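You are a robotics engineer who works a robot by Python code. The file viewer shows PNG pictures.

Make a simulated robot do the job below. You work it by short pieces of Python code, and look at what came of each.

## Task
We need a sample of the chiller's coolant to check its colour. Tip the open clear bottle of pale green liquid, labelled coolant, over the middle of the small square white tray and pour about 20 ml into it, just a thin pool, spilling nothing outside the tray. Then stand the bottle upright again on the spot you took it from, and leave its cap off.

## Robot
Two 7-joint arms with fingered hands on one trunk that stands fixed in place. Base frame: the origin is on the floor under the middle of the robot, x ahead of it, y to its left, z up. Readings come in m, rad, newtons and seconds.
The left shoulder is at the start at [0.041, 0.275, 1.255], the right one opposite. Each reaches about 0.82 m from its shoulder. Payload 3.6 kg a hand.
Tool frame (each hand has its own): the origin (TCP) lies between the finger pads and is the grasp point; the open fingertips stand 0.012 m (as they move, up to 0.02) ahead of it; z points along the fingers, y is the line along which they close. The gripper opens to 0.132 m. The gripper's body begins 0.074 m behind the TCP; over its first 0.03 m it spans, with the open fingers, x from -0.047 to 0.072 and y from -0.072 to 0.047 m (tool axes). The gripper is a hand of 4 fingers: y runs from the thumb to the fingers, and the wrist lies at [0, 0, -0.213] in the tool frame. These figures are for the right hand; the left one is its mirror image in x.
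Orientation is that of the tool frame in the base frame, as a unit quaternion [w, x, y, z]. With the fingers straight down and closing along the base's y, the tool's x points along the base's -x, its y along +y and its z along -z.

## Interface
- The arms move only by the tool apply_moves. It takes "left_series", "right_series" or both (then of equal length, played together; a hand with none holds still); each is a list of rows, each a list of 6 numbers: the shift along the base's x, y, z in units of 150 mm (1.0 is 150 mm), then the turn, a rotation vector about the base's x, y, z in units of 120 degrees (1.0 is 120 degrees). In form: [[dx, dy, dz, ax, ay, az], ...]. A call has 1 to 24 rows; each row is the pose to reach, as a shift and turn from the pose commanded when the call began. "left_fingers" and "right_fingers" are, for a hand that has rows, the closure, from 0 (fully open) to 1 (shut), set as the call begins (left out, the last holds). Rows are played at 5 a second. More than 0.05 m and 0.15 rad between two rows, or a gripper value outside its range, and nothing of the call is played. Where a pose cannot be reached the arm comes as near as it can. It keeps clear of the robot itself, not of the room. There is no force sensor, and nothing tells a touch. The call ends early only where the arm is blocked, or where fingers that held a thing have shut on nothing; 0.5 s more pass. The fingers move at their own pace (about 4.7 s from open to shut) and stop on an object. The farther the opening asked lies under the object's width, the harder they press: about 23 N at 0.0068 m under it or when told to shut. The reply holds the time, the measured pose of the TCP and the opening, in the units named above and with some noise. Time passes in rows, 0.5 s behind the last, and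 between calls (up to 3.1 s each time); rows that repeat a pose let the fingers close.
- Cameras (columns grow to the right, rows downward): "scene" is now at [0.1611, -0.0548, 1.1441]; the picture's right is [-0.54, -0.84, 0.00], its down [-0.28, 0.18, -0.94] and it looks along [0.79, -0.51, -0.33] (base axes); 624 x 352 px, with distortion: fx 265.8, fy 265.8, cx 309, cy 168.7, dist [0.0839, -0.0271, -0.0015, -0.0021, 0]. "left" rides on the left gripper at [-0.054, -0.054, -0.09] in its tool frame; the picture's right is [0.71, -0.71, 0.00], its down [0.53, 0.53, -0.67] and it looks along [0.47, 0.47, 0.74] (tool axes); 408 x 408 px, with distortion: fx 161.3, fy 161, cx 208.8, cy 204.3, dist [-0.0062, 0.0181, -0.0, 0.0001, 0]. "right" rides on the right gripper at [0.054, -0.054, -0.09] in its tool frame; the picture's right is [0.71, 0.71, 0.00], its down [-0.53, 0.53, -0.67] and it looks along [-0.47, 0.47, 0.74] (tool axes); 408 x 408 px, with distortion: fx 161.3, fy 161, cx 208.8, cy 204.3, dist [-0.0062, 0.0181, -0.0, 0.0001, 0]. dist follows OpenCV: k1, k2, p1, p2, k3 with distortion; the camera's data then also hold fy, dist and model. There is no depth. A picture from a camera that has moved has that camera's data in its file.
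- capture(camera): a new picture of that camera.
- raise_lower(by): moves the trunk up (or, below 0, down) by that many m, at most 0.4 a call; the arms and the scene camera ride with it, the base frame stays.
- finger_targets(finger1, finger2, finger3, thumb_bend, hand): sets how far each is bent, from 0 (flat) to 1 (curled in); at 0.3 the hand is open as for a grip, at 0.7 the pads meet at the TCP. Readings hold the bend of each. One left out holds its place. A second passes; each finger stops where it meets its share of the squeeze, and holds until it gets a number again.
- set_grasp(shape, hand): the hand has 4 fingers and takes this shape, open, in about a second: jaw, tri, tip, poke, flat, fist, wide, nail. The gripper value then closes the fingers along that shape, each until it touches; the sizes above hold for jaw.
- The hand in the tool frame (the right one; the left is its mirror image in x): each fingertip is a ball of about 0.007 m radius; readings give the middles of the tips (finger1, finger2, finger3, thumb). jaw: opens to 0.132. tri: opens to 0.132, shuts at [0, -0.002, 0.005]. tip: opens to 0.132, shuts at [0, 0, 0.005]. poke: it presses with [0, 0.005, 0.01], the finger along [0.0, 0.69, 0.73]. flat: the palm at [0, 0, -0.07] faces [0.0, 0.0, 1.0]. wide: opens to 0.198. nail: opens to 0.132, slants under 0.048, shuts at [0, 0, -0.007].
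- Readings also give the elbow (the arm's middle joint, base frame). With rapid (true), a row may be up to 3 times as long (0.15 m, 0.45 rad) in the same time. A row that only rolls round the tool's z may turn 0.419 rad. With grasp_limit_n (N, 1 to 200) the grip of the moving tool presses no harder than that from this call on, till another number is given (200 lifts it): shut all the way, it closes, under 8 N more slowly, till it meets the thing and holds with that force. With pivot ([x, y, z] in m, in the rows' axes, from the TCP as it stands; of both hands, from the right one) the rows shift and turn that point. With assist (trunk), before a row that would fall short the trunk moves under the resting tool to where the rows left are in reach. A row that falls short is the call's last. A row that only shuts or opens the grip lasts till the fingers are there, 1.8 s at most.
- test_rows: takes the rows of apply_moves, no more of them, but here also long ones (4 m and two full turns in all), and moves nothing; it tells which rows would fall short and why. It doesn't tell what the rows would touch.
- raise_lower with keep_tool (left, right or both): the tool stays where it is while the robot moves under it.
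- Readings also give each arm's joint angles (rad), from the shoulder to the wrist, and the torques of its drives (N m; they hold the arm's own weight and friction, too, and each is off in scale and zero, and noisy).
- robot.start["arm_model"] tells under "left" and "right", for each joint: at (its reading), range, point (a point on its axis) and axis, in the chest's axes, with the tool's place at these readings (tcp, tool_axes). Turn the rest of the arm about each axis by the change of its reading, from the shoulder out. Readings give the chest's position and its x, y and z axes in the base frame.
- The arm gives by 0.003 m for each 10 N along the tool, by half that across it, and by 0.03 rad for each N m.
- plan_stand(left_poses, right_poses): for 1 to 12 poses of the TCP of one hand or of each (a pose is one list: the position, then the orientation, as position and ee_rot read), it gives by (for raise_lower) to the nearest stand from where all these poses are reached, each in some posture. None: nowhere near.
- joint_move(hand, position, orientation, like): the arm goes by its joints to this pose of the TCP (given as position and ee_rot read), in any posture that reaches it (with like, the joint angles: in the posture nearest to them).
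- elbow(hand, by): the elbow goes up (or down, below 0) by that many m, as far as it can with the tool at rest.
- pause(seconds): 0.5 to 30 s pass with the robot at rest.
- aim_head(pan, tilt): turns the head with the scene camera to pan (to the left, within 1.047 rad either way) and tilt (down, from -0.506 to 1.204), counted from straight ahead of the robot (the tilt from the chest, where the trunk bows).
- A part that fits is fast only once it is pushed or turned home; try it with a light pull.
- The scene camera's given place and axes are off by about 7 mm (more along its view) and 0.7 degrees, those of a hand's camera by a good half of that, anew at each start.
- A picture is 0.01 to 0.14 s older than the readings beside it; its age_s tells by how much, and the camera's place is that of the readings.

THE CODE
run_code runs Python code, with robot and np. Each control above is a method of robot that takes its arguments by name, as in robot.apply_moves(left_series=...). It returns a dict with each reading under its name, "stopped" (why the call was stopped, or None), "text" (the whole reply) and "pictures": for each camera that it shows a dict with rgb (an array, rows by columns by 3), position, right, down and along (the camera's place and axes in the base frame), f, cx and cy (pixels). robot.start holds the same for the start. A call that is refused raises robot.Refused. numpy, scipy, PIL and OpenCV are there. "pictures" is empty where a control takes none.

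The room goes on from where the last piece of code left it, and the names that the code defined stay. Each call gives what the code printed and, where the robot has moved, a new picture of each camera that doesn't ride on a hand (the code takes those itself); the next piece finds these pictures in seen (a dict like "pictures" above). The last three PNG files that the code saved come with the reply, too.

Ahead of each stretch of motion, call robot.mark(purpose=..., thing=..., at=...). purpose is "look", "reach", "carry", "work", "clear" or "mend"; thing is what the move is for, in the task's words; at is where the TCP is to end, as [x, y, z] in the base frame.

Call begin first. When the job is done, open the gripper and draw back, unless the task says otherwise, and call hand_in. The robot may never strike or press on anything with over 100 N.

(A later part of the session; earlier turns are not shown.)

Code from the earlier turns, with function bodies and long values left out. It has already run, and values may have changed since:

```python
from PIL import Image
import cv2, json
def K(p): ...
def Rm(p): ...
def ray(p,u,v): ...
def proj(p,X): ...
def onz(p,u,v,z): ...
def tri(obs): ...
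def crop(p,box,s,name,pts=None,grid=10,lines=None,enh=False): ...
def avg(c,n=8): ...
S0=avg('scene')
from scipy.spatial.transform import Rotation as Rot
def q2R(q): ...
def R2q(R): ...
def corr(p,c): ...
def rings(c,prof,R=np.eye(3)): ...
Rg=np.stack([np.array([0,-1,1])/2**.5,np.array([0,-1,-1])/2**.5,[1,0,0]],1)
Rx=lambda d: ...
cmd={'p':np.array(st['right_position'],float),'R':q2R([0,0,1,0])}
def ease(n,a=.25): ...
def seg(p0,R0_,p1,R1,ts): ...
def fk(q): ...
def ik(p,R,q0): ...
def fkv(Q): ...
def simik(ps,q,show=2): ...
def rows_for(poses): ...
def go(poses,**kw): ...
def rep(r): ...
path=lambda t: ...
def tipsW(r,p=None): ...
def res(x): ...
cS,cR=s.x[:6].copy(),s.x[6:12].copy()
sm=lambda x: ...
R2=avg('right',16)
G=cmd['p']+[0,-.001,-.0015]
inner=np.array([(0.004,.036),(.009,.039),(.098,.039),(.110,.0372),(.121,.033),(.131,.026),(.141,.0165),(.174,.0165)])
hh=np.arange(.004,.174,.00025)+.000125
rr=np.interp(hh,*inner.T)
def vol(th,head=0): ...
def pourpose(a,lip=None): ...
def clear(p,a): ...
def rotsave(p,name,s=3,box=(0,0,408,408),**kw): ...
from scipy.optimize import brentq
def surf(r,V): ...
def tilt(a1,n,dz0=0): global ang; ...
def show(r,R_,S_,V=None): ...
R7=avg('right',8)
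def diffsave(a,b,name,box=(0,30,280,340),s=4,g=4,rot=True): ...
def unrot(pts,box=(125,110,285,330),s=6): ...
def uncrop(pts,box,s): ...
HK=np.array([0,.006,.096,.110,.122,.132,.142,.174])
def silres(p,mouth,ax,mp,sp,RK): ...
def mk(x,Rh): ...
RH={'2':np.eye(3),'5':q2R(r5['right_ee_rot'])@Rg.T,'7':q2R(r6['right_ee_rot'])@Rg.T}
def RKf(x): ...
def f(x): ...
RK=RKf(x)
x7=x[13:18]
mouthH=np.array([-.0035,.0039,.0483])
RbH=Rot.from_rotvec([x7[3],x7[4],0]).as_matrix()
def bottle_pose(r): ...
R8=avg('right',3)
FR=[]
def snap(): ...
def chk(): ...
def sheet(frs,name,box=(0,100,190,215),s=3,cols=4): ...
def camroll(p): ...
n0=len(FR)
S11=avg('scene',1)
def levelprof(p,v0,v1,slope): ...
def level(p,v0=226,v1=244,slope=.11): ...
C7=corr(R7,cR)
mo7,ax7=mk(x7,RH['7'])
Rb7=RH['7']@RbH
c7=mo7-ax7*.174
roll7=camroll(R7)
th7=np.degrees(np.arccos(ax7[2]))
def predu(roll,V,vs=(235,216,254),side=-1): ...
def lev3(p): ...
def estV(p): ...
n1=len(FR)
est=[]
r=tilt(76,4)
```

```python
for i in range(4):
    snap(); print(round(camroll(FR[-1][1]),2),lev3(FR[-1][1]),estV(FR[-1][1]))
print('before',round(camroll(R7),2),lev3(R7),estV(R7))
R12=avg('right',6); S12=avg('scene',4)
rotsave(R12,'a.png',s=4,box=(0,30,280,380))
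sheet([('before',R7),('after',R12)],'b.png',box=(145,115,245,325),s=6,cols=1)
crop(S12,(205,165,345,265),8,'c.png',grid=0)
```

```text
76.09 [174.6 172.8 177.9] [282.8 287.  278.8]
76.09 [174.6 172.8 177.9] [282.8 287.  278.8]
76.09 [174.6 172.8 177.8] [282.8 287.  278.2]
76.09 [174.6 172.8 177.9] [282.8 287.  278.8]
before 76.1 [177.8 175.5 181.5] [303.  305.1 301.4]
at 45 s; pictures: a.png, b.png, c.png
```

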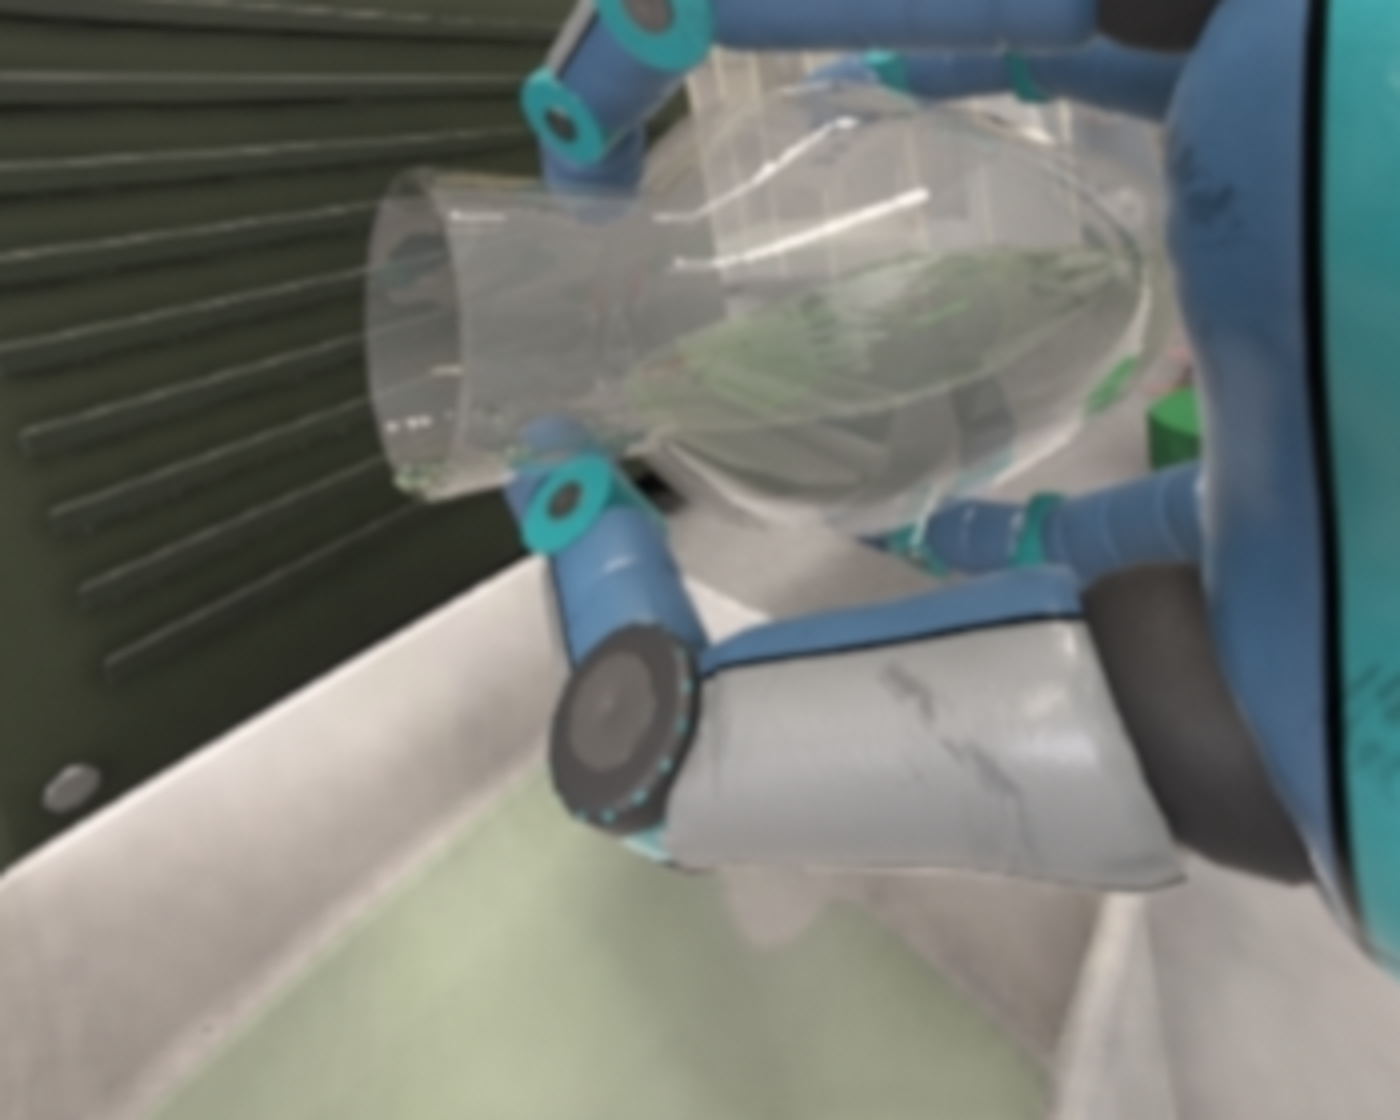

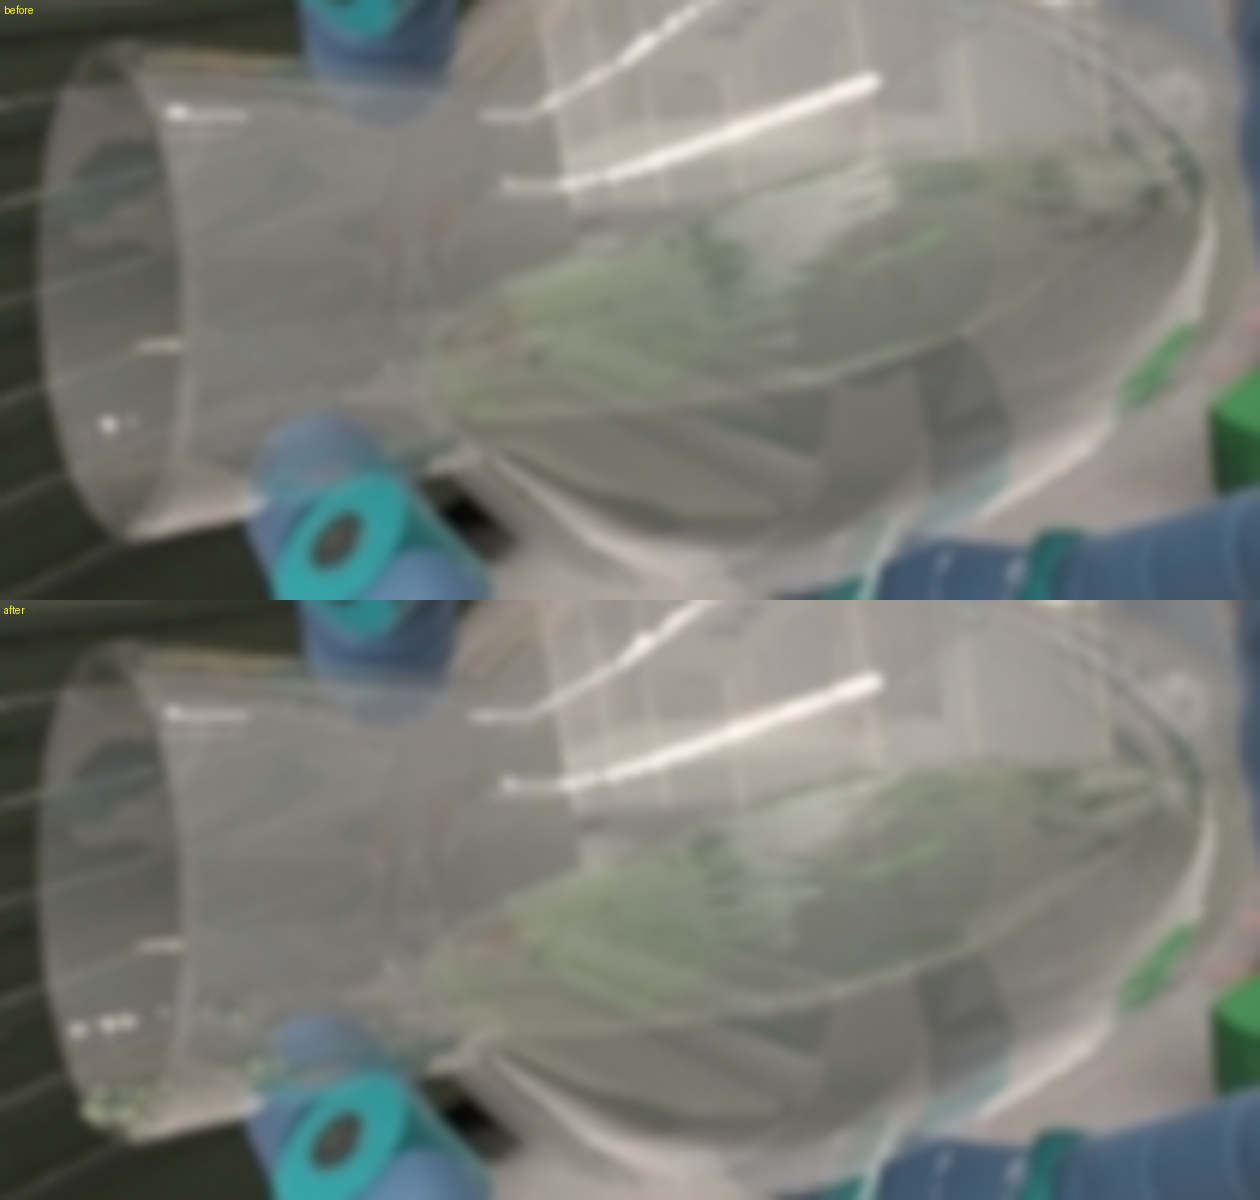

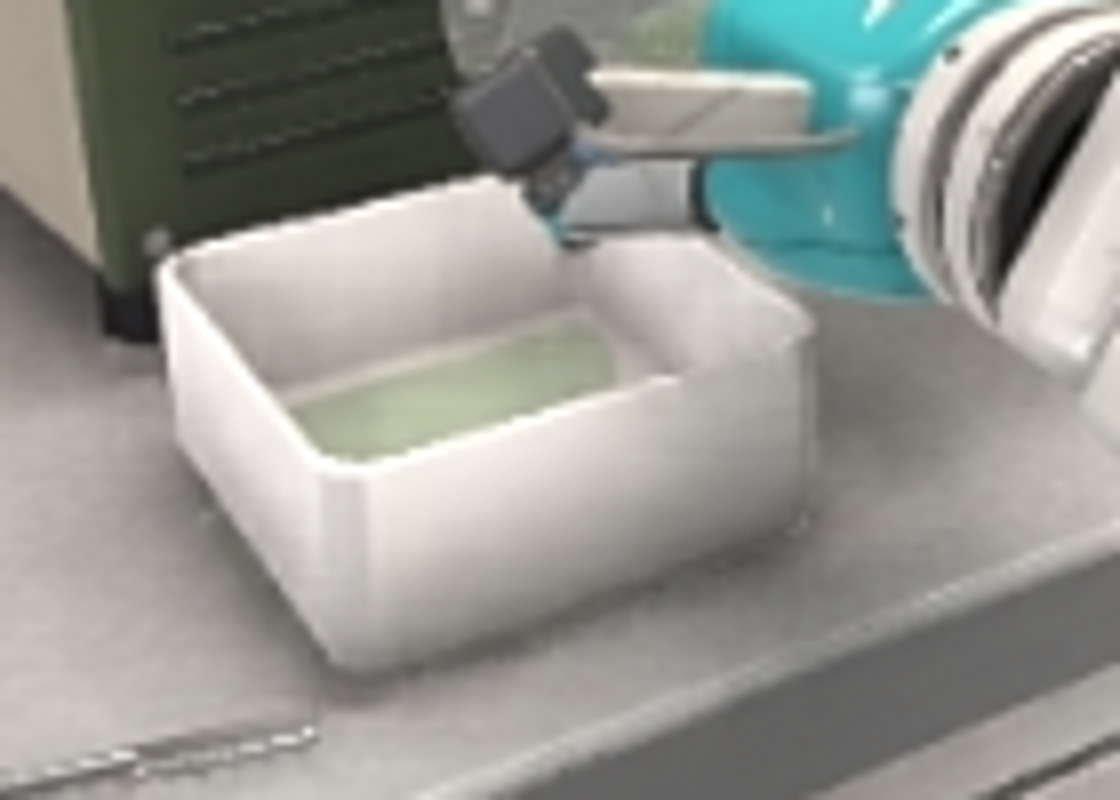

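```python
off=np.array([0,.0007,.0023])
RhF=RbH.T; PF=np.array([.5792,-.369,1.0762])-RhF@mouthH-off; print(PF,G)
pts=np.vstack(rings(mouthH-RbH[:,2]*.174,list(zip(HK,RK))+[(.03,.042),(.06,.042)],RbH))
p0=cmd['p'].copy(); R0_=cmd['R']; pe=PF+[0,0,.012]; rv=Rot.from_matrix(RhF@Rg@R0_.T).as_rotvec(); back=[]
for t in ease(24,.3):
    p=p0+(pe-p0)*[t,sm(t),t]+[0,0,.031*np.sin(np.pi*t)]; R=Rot.from_rotvec(rv*t).as_matrix()@R0_; back.append((p,R))
cl=np.array([clear(p,76-77.6*t) for (p,R),t in zip(back,ease(24,.3))]); print(cl.T)
assert cl[:,0].min()>.008 and cl[:,1].min()>.012
robot.mark(purpose='carry',thing='coolant bottle',at=PF.tolist())
r=go(back); rep(r); r13=r
R13=avg('right',3); S13=avg('scene',2)
C=corr(R13,cR)
# bottle as it sat in the camera frame during the pour
Tc=Rm(C)@Rm(C7).T; cN=C['position']+Tc@(c7-C7['position']); RbN=Tc@Rb7; print(cN,RbN[:,2])
crop(C,(100,80,320,340),5,'a.png',lines=[proj(C,x) for x in rings(cN,list(zip(HK,RK))[1::2]+[(.096,.0418)],RbN)],grid=0)
crop(S13,(205,80,425,265),6,'c.png',grid=0)
```

```text
[ 0.5836 -0.3723  1.0256] [ 0.58   -0.3702  1.0235]
[[0.036 0.036 0.036 0.036 0.036 0.035 0.035 0.034 0.033 0.032 0.031 0.029
  0.027 0.025 0.022 0.02  0.018 0.016 0.014 0.013 0.013 0.012 0.012 0.012]
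 [0.019 0.02  0.022 0.025 0.029 0.033 0.038 0.044 0.051 0.057 0.063 0.067
  0.07  0.073 0.075 0.076 0.076 0.075 0.072 0.069 0.066 0.064 0.062 0.061]]
t 49.9 stopped None pos [0.5831, -0.3707, 1.0395] err [-0.0005  0.0016  0.0019] roterr deg [-0.1884  0.4327  0.1925]
w 0.0717 tips [[0.025, 0.0, 0.0047], [-0.0008, 0.0582, 0.0049], [-0.0656, -0.0002, 0.0025], [-0.0001, -0.0374, 0.005]] q [0.145, 0.33, 0.068, 1.871, 0.162, -0.429, 2.555] tq [11.63, 4.27, 3.37, 7.16, -0.17, 1.89, 0.21] elbow [0.0943, -0.3841, 0.9435] []
[ 0.5798 -0.3682  0.9162] [0.0061 0.0008 1.    ]
at 50 s; pictures: scene, a.png, c.png
```

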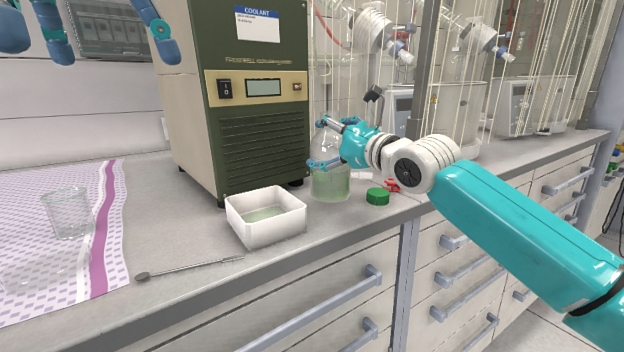

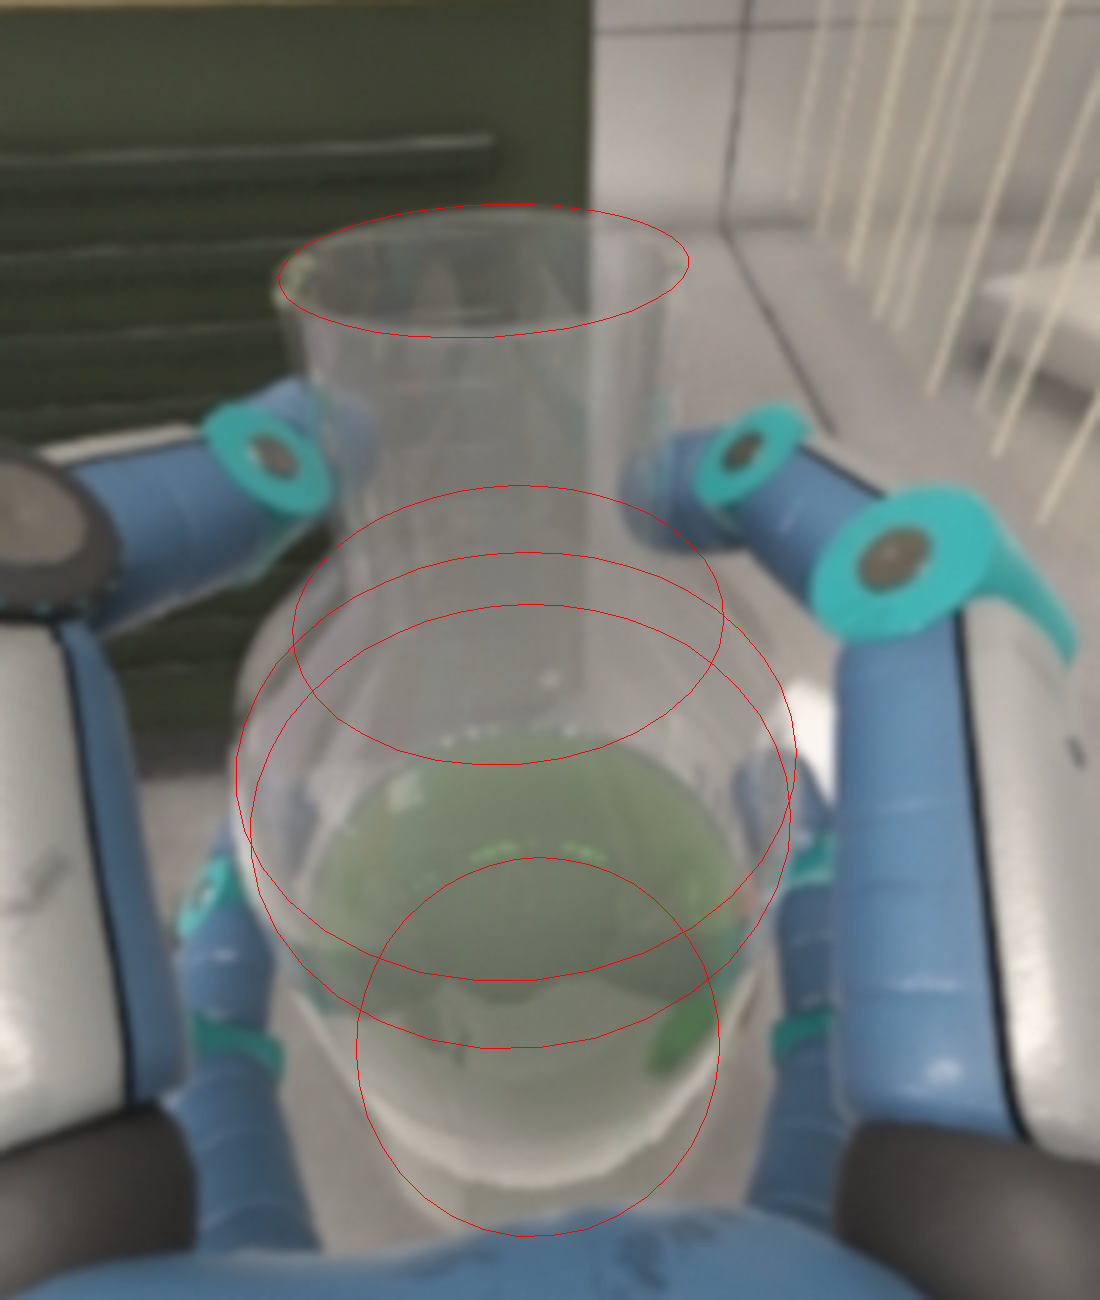

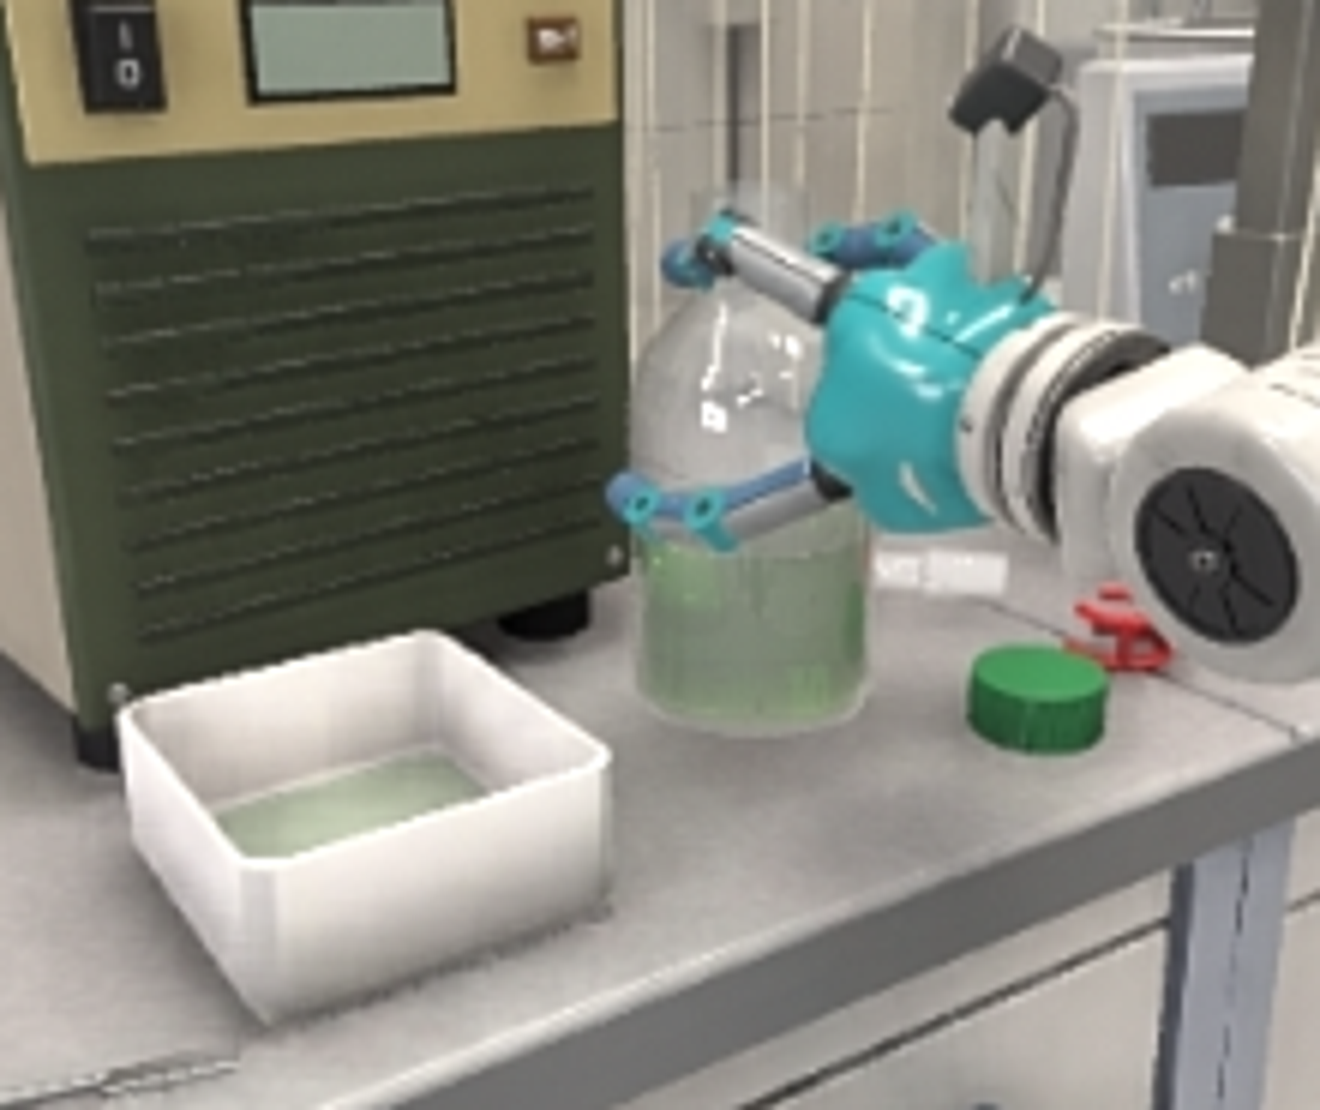

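```python
r=go(seg(cmd['p'],cmd['R'],cmd['p']+[0,0,-.0148],cmd['R'],ease(7,.4))); rep(r)
S14=avg('scene',2)
crop(S14,(280,90,400,215),8,'a.png',grid=10)
```

```text
t 51.4 stopped None pos [0.5847, -0.3712, 1.0265] err [0.0011 0.0011 0.0037] roterr deg [ 0.1413 -0.003   0.1841]
w 0.0717 tips [[0.025, 0.0, 0.0047], [-0.0008, 0.0582, 0.0049], [-0.0656, -0.0002, 0.0025], [-0.0001, -0.0374, 0.005]] q [0.134, 0.318, 0.065, 1.836, 0.164, -0.377, 2.545] tq [10.59, 3.86, 2.61, 6.22, -0.16, 1.62, 0.24] elbow [0.095, -0.3807, 0.9398] []
at 51 s; pictures: scene, a.png
```

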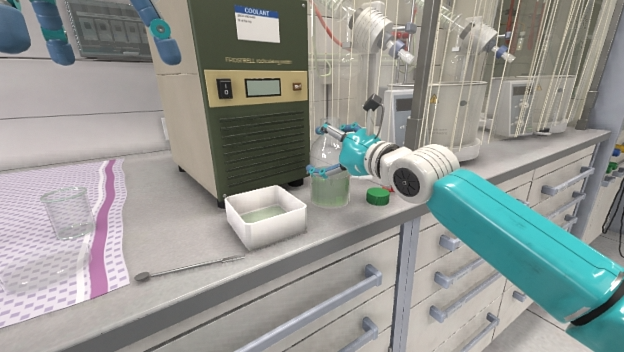

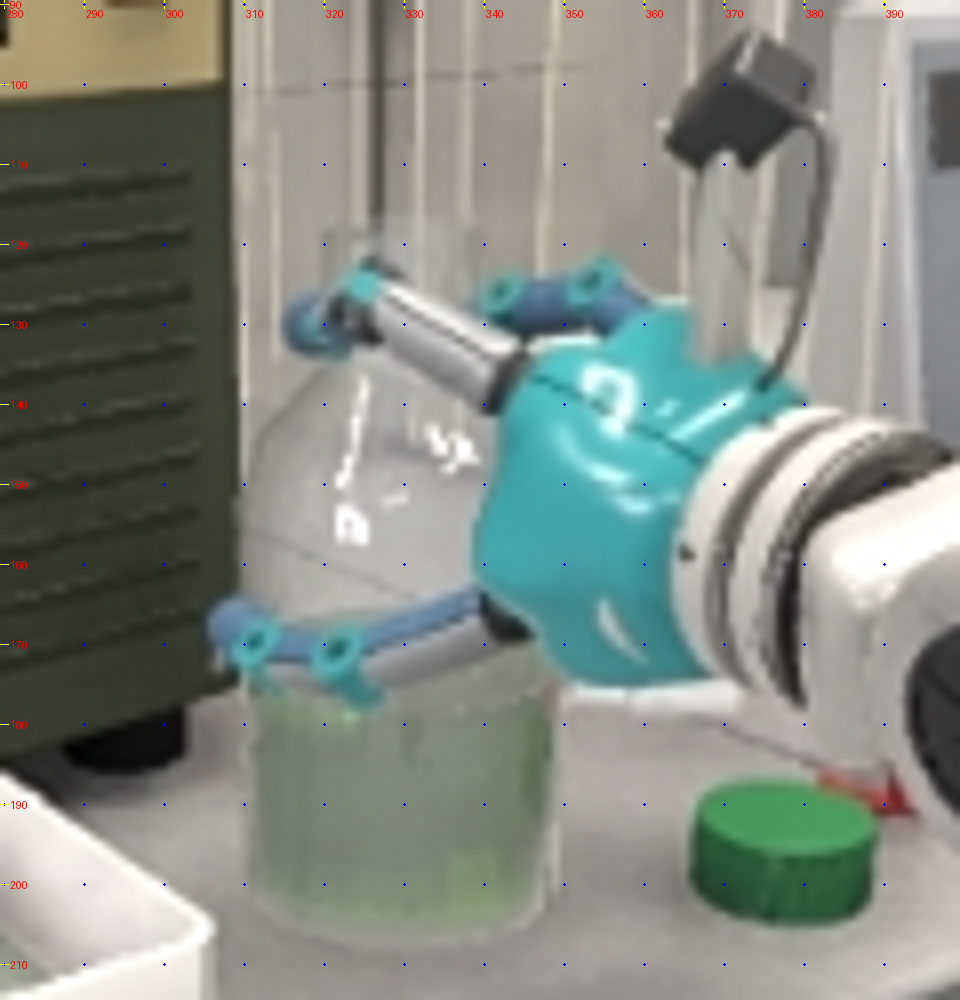

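```python
r=go([(cmd['p']+[0,0,-.0015],cmd['R'])]); rep(r)
robot.mark(purpose='clear',thing='coolant bottle',at=[.45,-.372,1.045])
r=go([(cmd['p'],cmd['R'])]*2,right_fingers=.17); rep(r)
R15=avg('right',1); crop(R15,(40,60,380,340),3,'a.png',grid=0)
```

```text
t 51.8 stopped None pos [0.5829, -0.372, 1.0269] err [-0.0007  0.0003  0.0056] roterr deg [ 0.0986 -0.1105  0.2263]
w 0.0717 tips [[0.025, 0.0, 0.0047], [-0.0008, 0.0582, 0.0049], [-0.0656, -0.0002, 0.0025], [-0.0001, -0.0374, 0.005]] q [0.133, 0.318, 0.065, 1.836, 0.164, -0.372, 2.545] tq [8.97, 4.29, 2.58, 5.81, -0.01, 1.23, 0.29] elbow [0.095, -0.3807, 0.9398] []
t 54.2 stopped None pos [0.5825, -0.3706, 1.0249] err [-0.0011  0.0017  0.0036] roterr deg [0.2482 0.103  0.1427]
w 0.1655 tips [[0.0884, -0.0001, -0.0045], [-0.0005, 0.0895, -0.0057], [-0.0889, -0.0005, -0.0054], [-0.0006, -0.0887, -0.005]] q [0.131, 0.318, 0.065, 1.833, 0.166, -0.372, 2.543] tq [7.48, 3.61, 1.96, 4.93, -0.09, 0.65, 0.22] elbow [0.0911, -0.3785, 0.9413] []
at 54 s; pictures: scene, a.png
```

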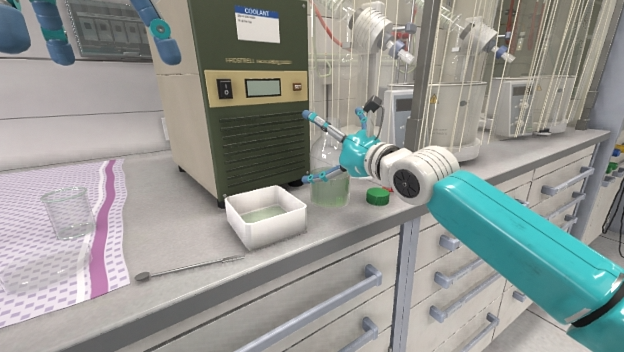

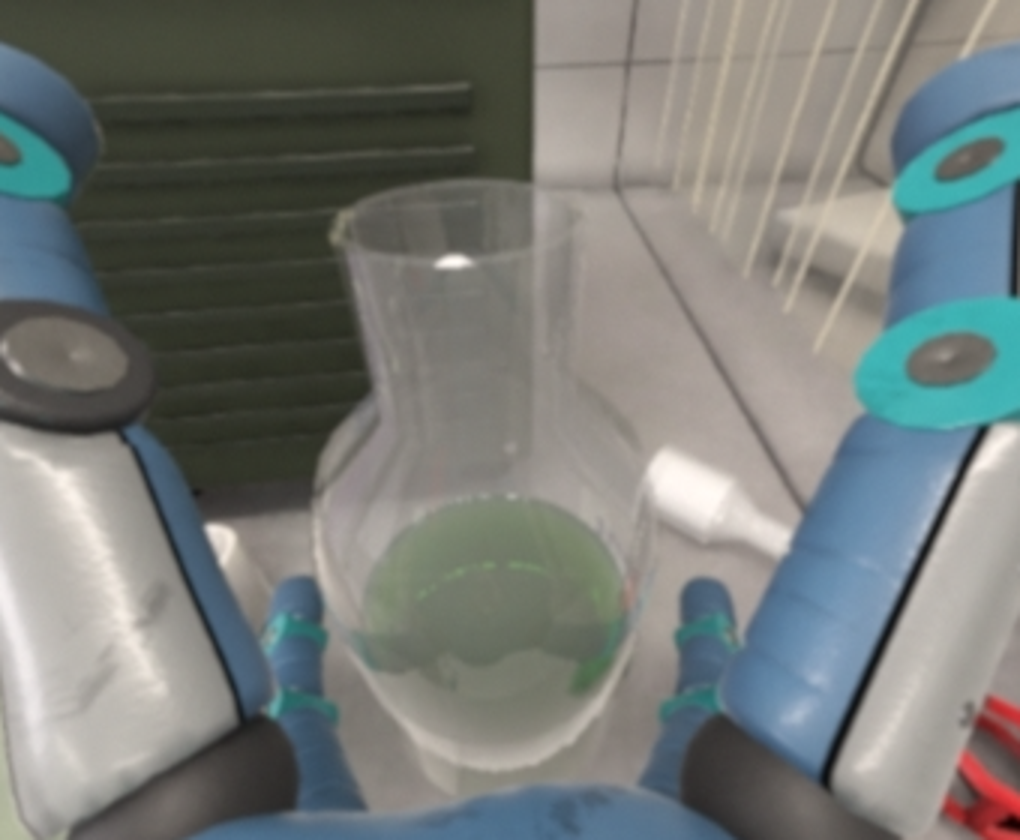

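```python
ps=seg(cmd['p'],cmd['R'],np.array([.45,-.372,1.035]),cmd['R'],ease(10,.35))
tr=robot.test_rows(right_series=rows_for(ps))['text']; print(tr.split('\n')[0]); assert 'every row' in tr
r=go(ps); rep(r)
S16=avg('scene',8); R16=avg('right',4)
ims=[]
for p in [S0,S16]:
    crop(p,(205,105,415,260),5,'a.png',grid=10); ims.append(Image.open('a.png').copy())
o=Image.new('RGB',(1050,1550)); o.paste(ims[0],(0,0)); o.paste(ims[1],(0,775)); o.save('a.png')
crop(R16,(0,60,408,340),3,'b.png',grid=0)
def top(p):
    a=p['rgb'][150:176,324:337].astype(float); g=(a[...,1]-(a[...,0]+a[...,2])/2).mean(1); lo_,hi_=g[:8].mean(),g[-6:].mean(); i=np.argmax(g>(lo_+hi_)/2)
    return 150+i-1+((lo_+hi_)/2-g[i-1])/(g[i]-g[i-1])
sh=cv2.phaseCorrelate(S0['rgb'][60:180,210:305].mean(2),S16['rgb'][60:180,210:305].mean(2))[0]
Sx=corr(S0,cS); far=np.array([.579,-.369,0])+.039*np.array([.8,-.6,0]); ppm=(proj(Sx,far+[0,0,.966])-proj(Sx,far+[0,0,.970]))[0,1]/.004
print(top(S0),top(S16),sh,'ml',(top(S16)-top(S0)-sh[1])/ppm*np.pi*.039**2*1e6)
```

```text
every row is in reach
t 57.2 stopped None pos [0.4498, -0.3724, 1.0388] err [-0.0002 -0.0004  0.0038] roterr deg [0.2482 0.103  0.1427]
w 0.1655 tips [[0.0884, -0.0001, -0.0045], [-0.0005, 0.0895, -0.0057], [-0.0889, -0.0005, -0.0054], [-0.0006, -0.0887, -0.005]] q [-0.253, 0.335, 0.087, 2.272, 0.168, -0.428, 2.592] tq [2.64, 3.9, 2.04, 4.31, -0.07, 0.64, 0.2] elbow [-0.0345, -0.3879, 0.9408] []
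163.4161800486618 166.14894701086956 (-0.004664505837233435, 0.012098560492461274) ml 30.458427680407446
at 57 s; pictures: scene, a.png, b.png
```

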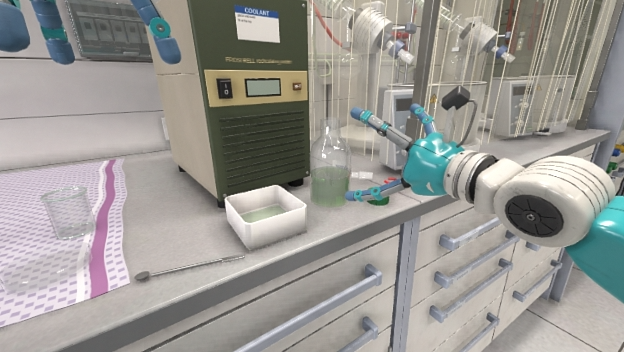

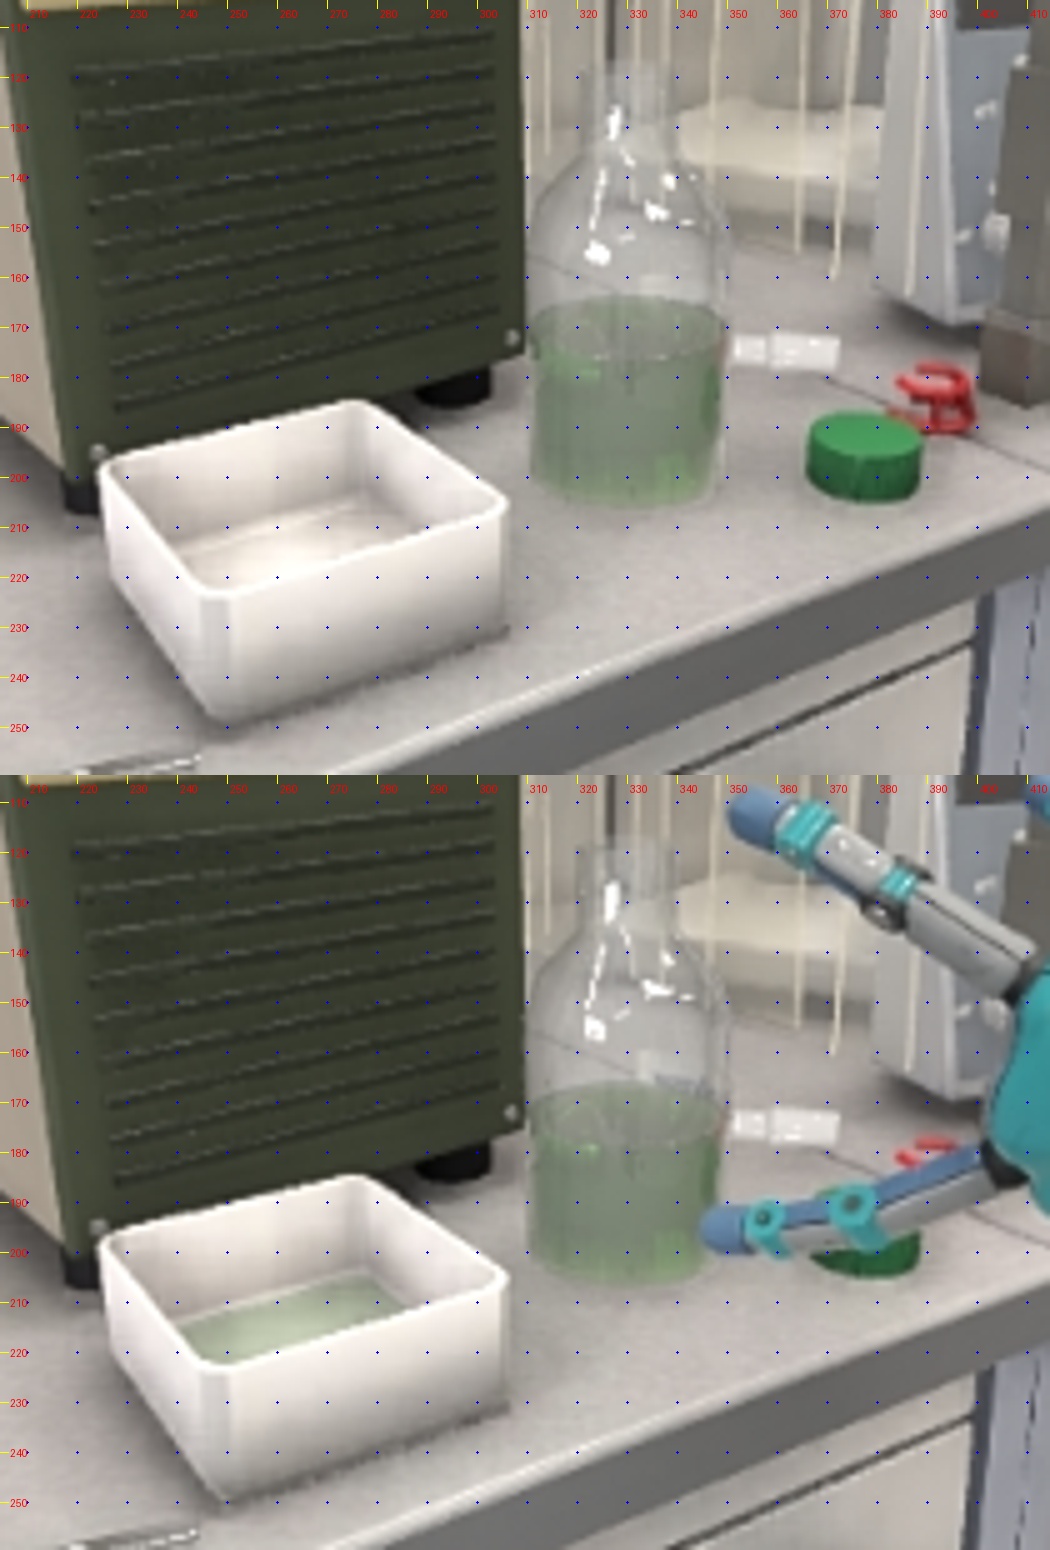

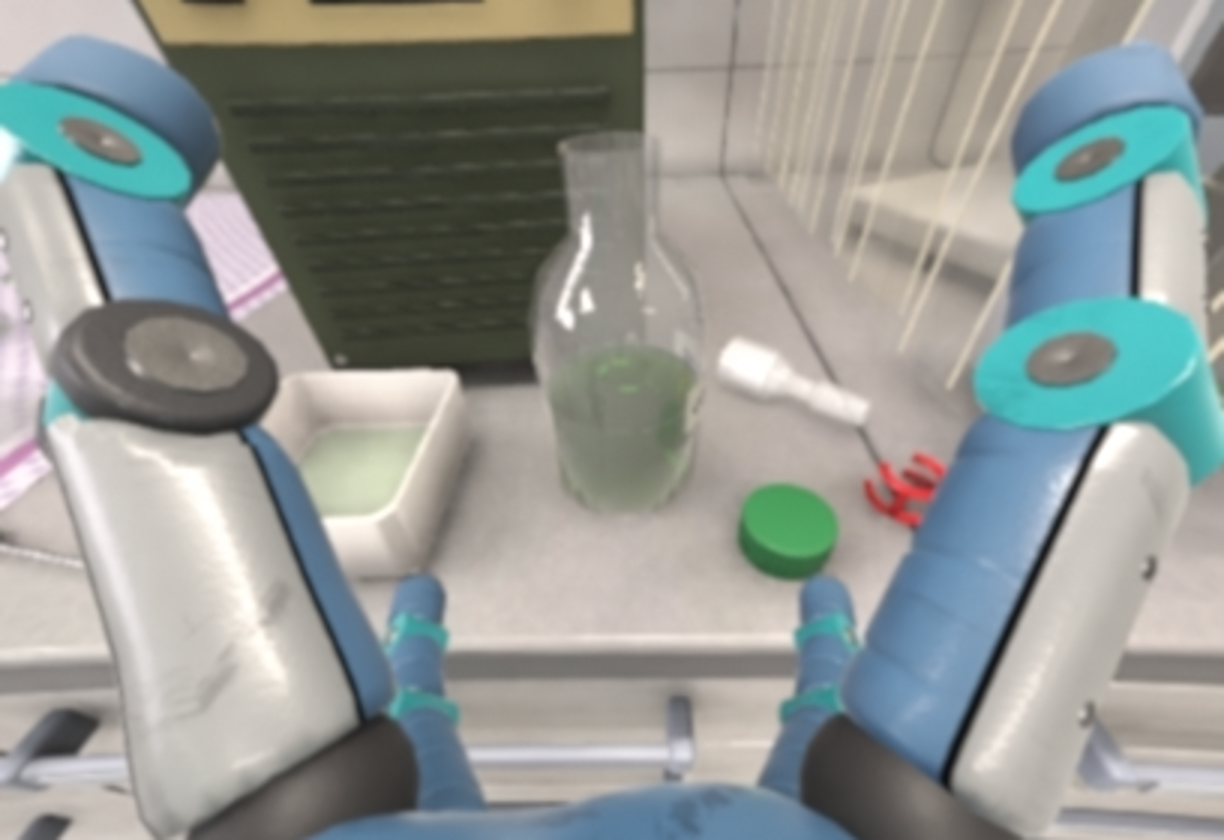

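```python
for p in [S0,S16]:
    a=p['rgb'][160:183,323:338].astype(float); print(np.round(a.mean((1,2))).astype(int)); print(np.round((a[...,1]-(a[...,0]+a[...,2])/2).mean(1),1))
ims=[]
for p in [R2,R15]:
    crop(p,(140,110,270,325),6,'a.png',grid=10,enh=True); ims.append(Image.open('a.png').copy())
o=Image.new('RGB',(1560,1290)); o.paste(ims[0],(0,0)); o.paste(ims[1],(780,0)); o.save('a.png')
ims=[]
for p in [S0,S16]:
    crop(p,(305,155,355,212),14,'b.png',grid=5,enh=True); ims.append(Image.open('b.png').copy())
o=Image.new('RGB',(1400,798)); o.paste(ims[0],(0,0)); o.paste(ims[1],(700,0)); o.save('b.png')
```

```text
[188 187 185 187 161 151 143 140 139 140 139 137 136 136 136 137 141 128
 127 128 127 127 127]
[ 0.2  0.4  0.8  2.3  5.5  9.  11.3 12.2 12.  10.9  9.4  8.   7.   6.3
  5.8  5.9  7.7 10.6 13.1 14.1 13.9 13.3 12.8]
[186 187 185 186 185 184 167 155 146 143 141 139 137 137 137 136 136 136
 135 134 128 127 126]
[ 0.2  0.4  0.5  0.4  0.6  1.6  4.2  7.6 10.4 12.  12.2 11.5 10.1  8.7
  7.8  6.9  6.5  6.7  8.2 10.8 12.3 12.6 12.5]
at 57 s; pictures: a.png, b.png
```

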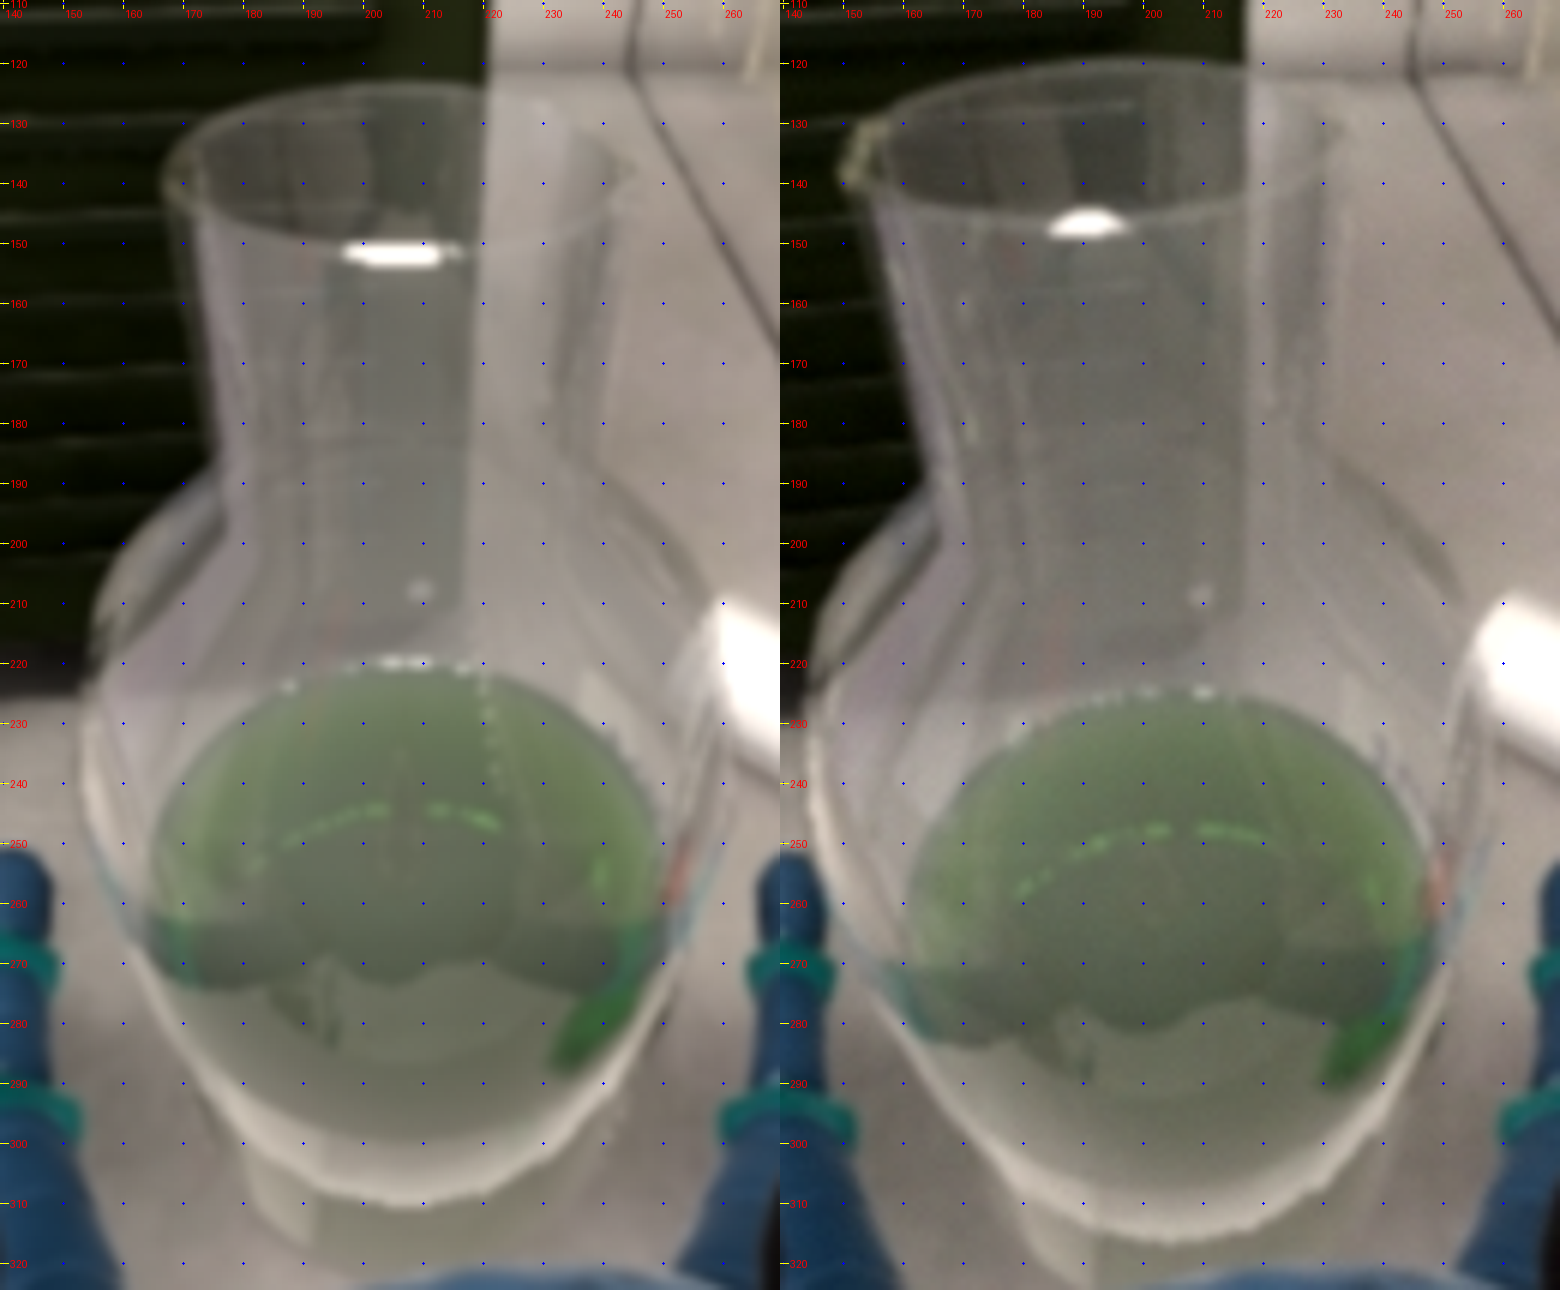

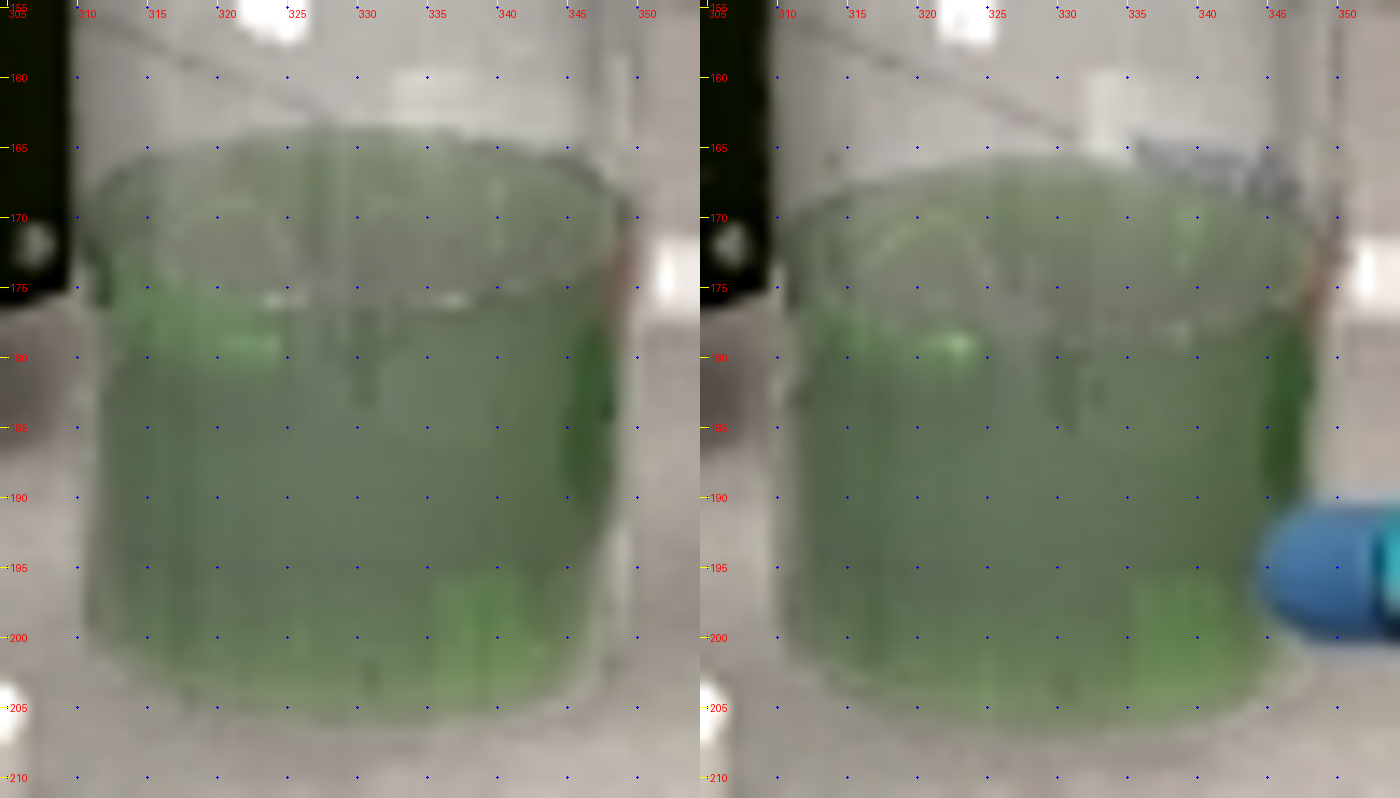

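Request:
hand_in()

```text
Handed in.
```

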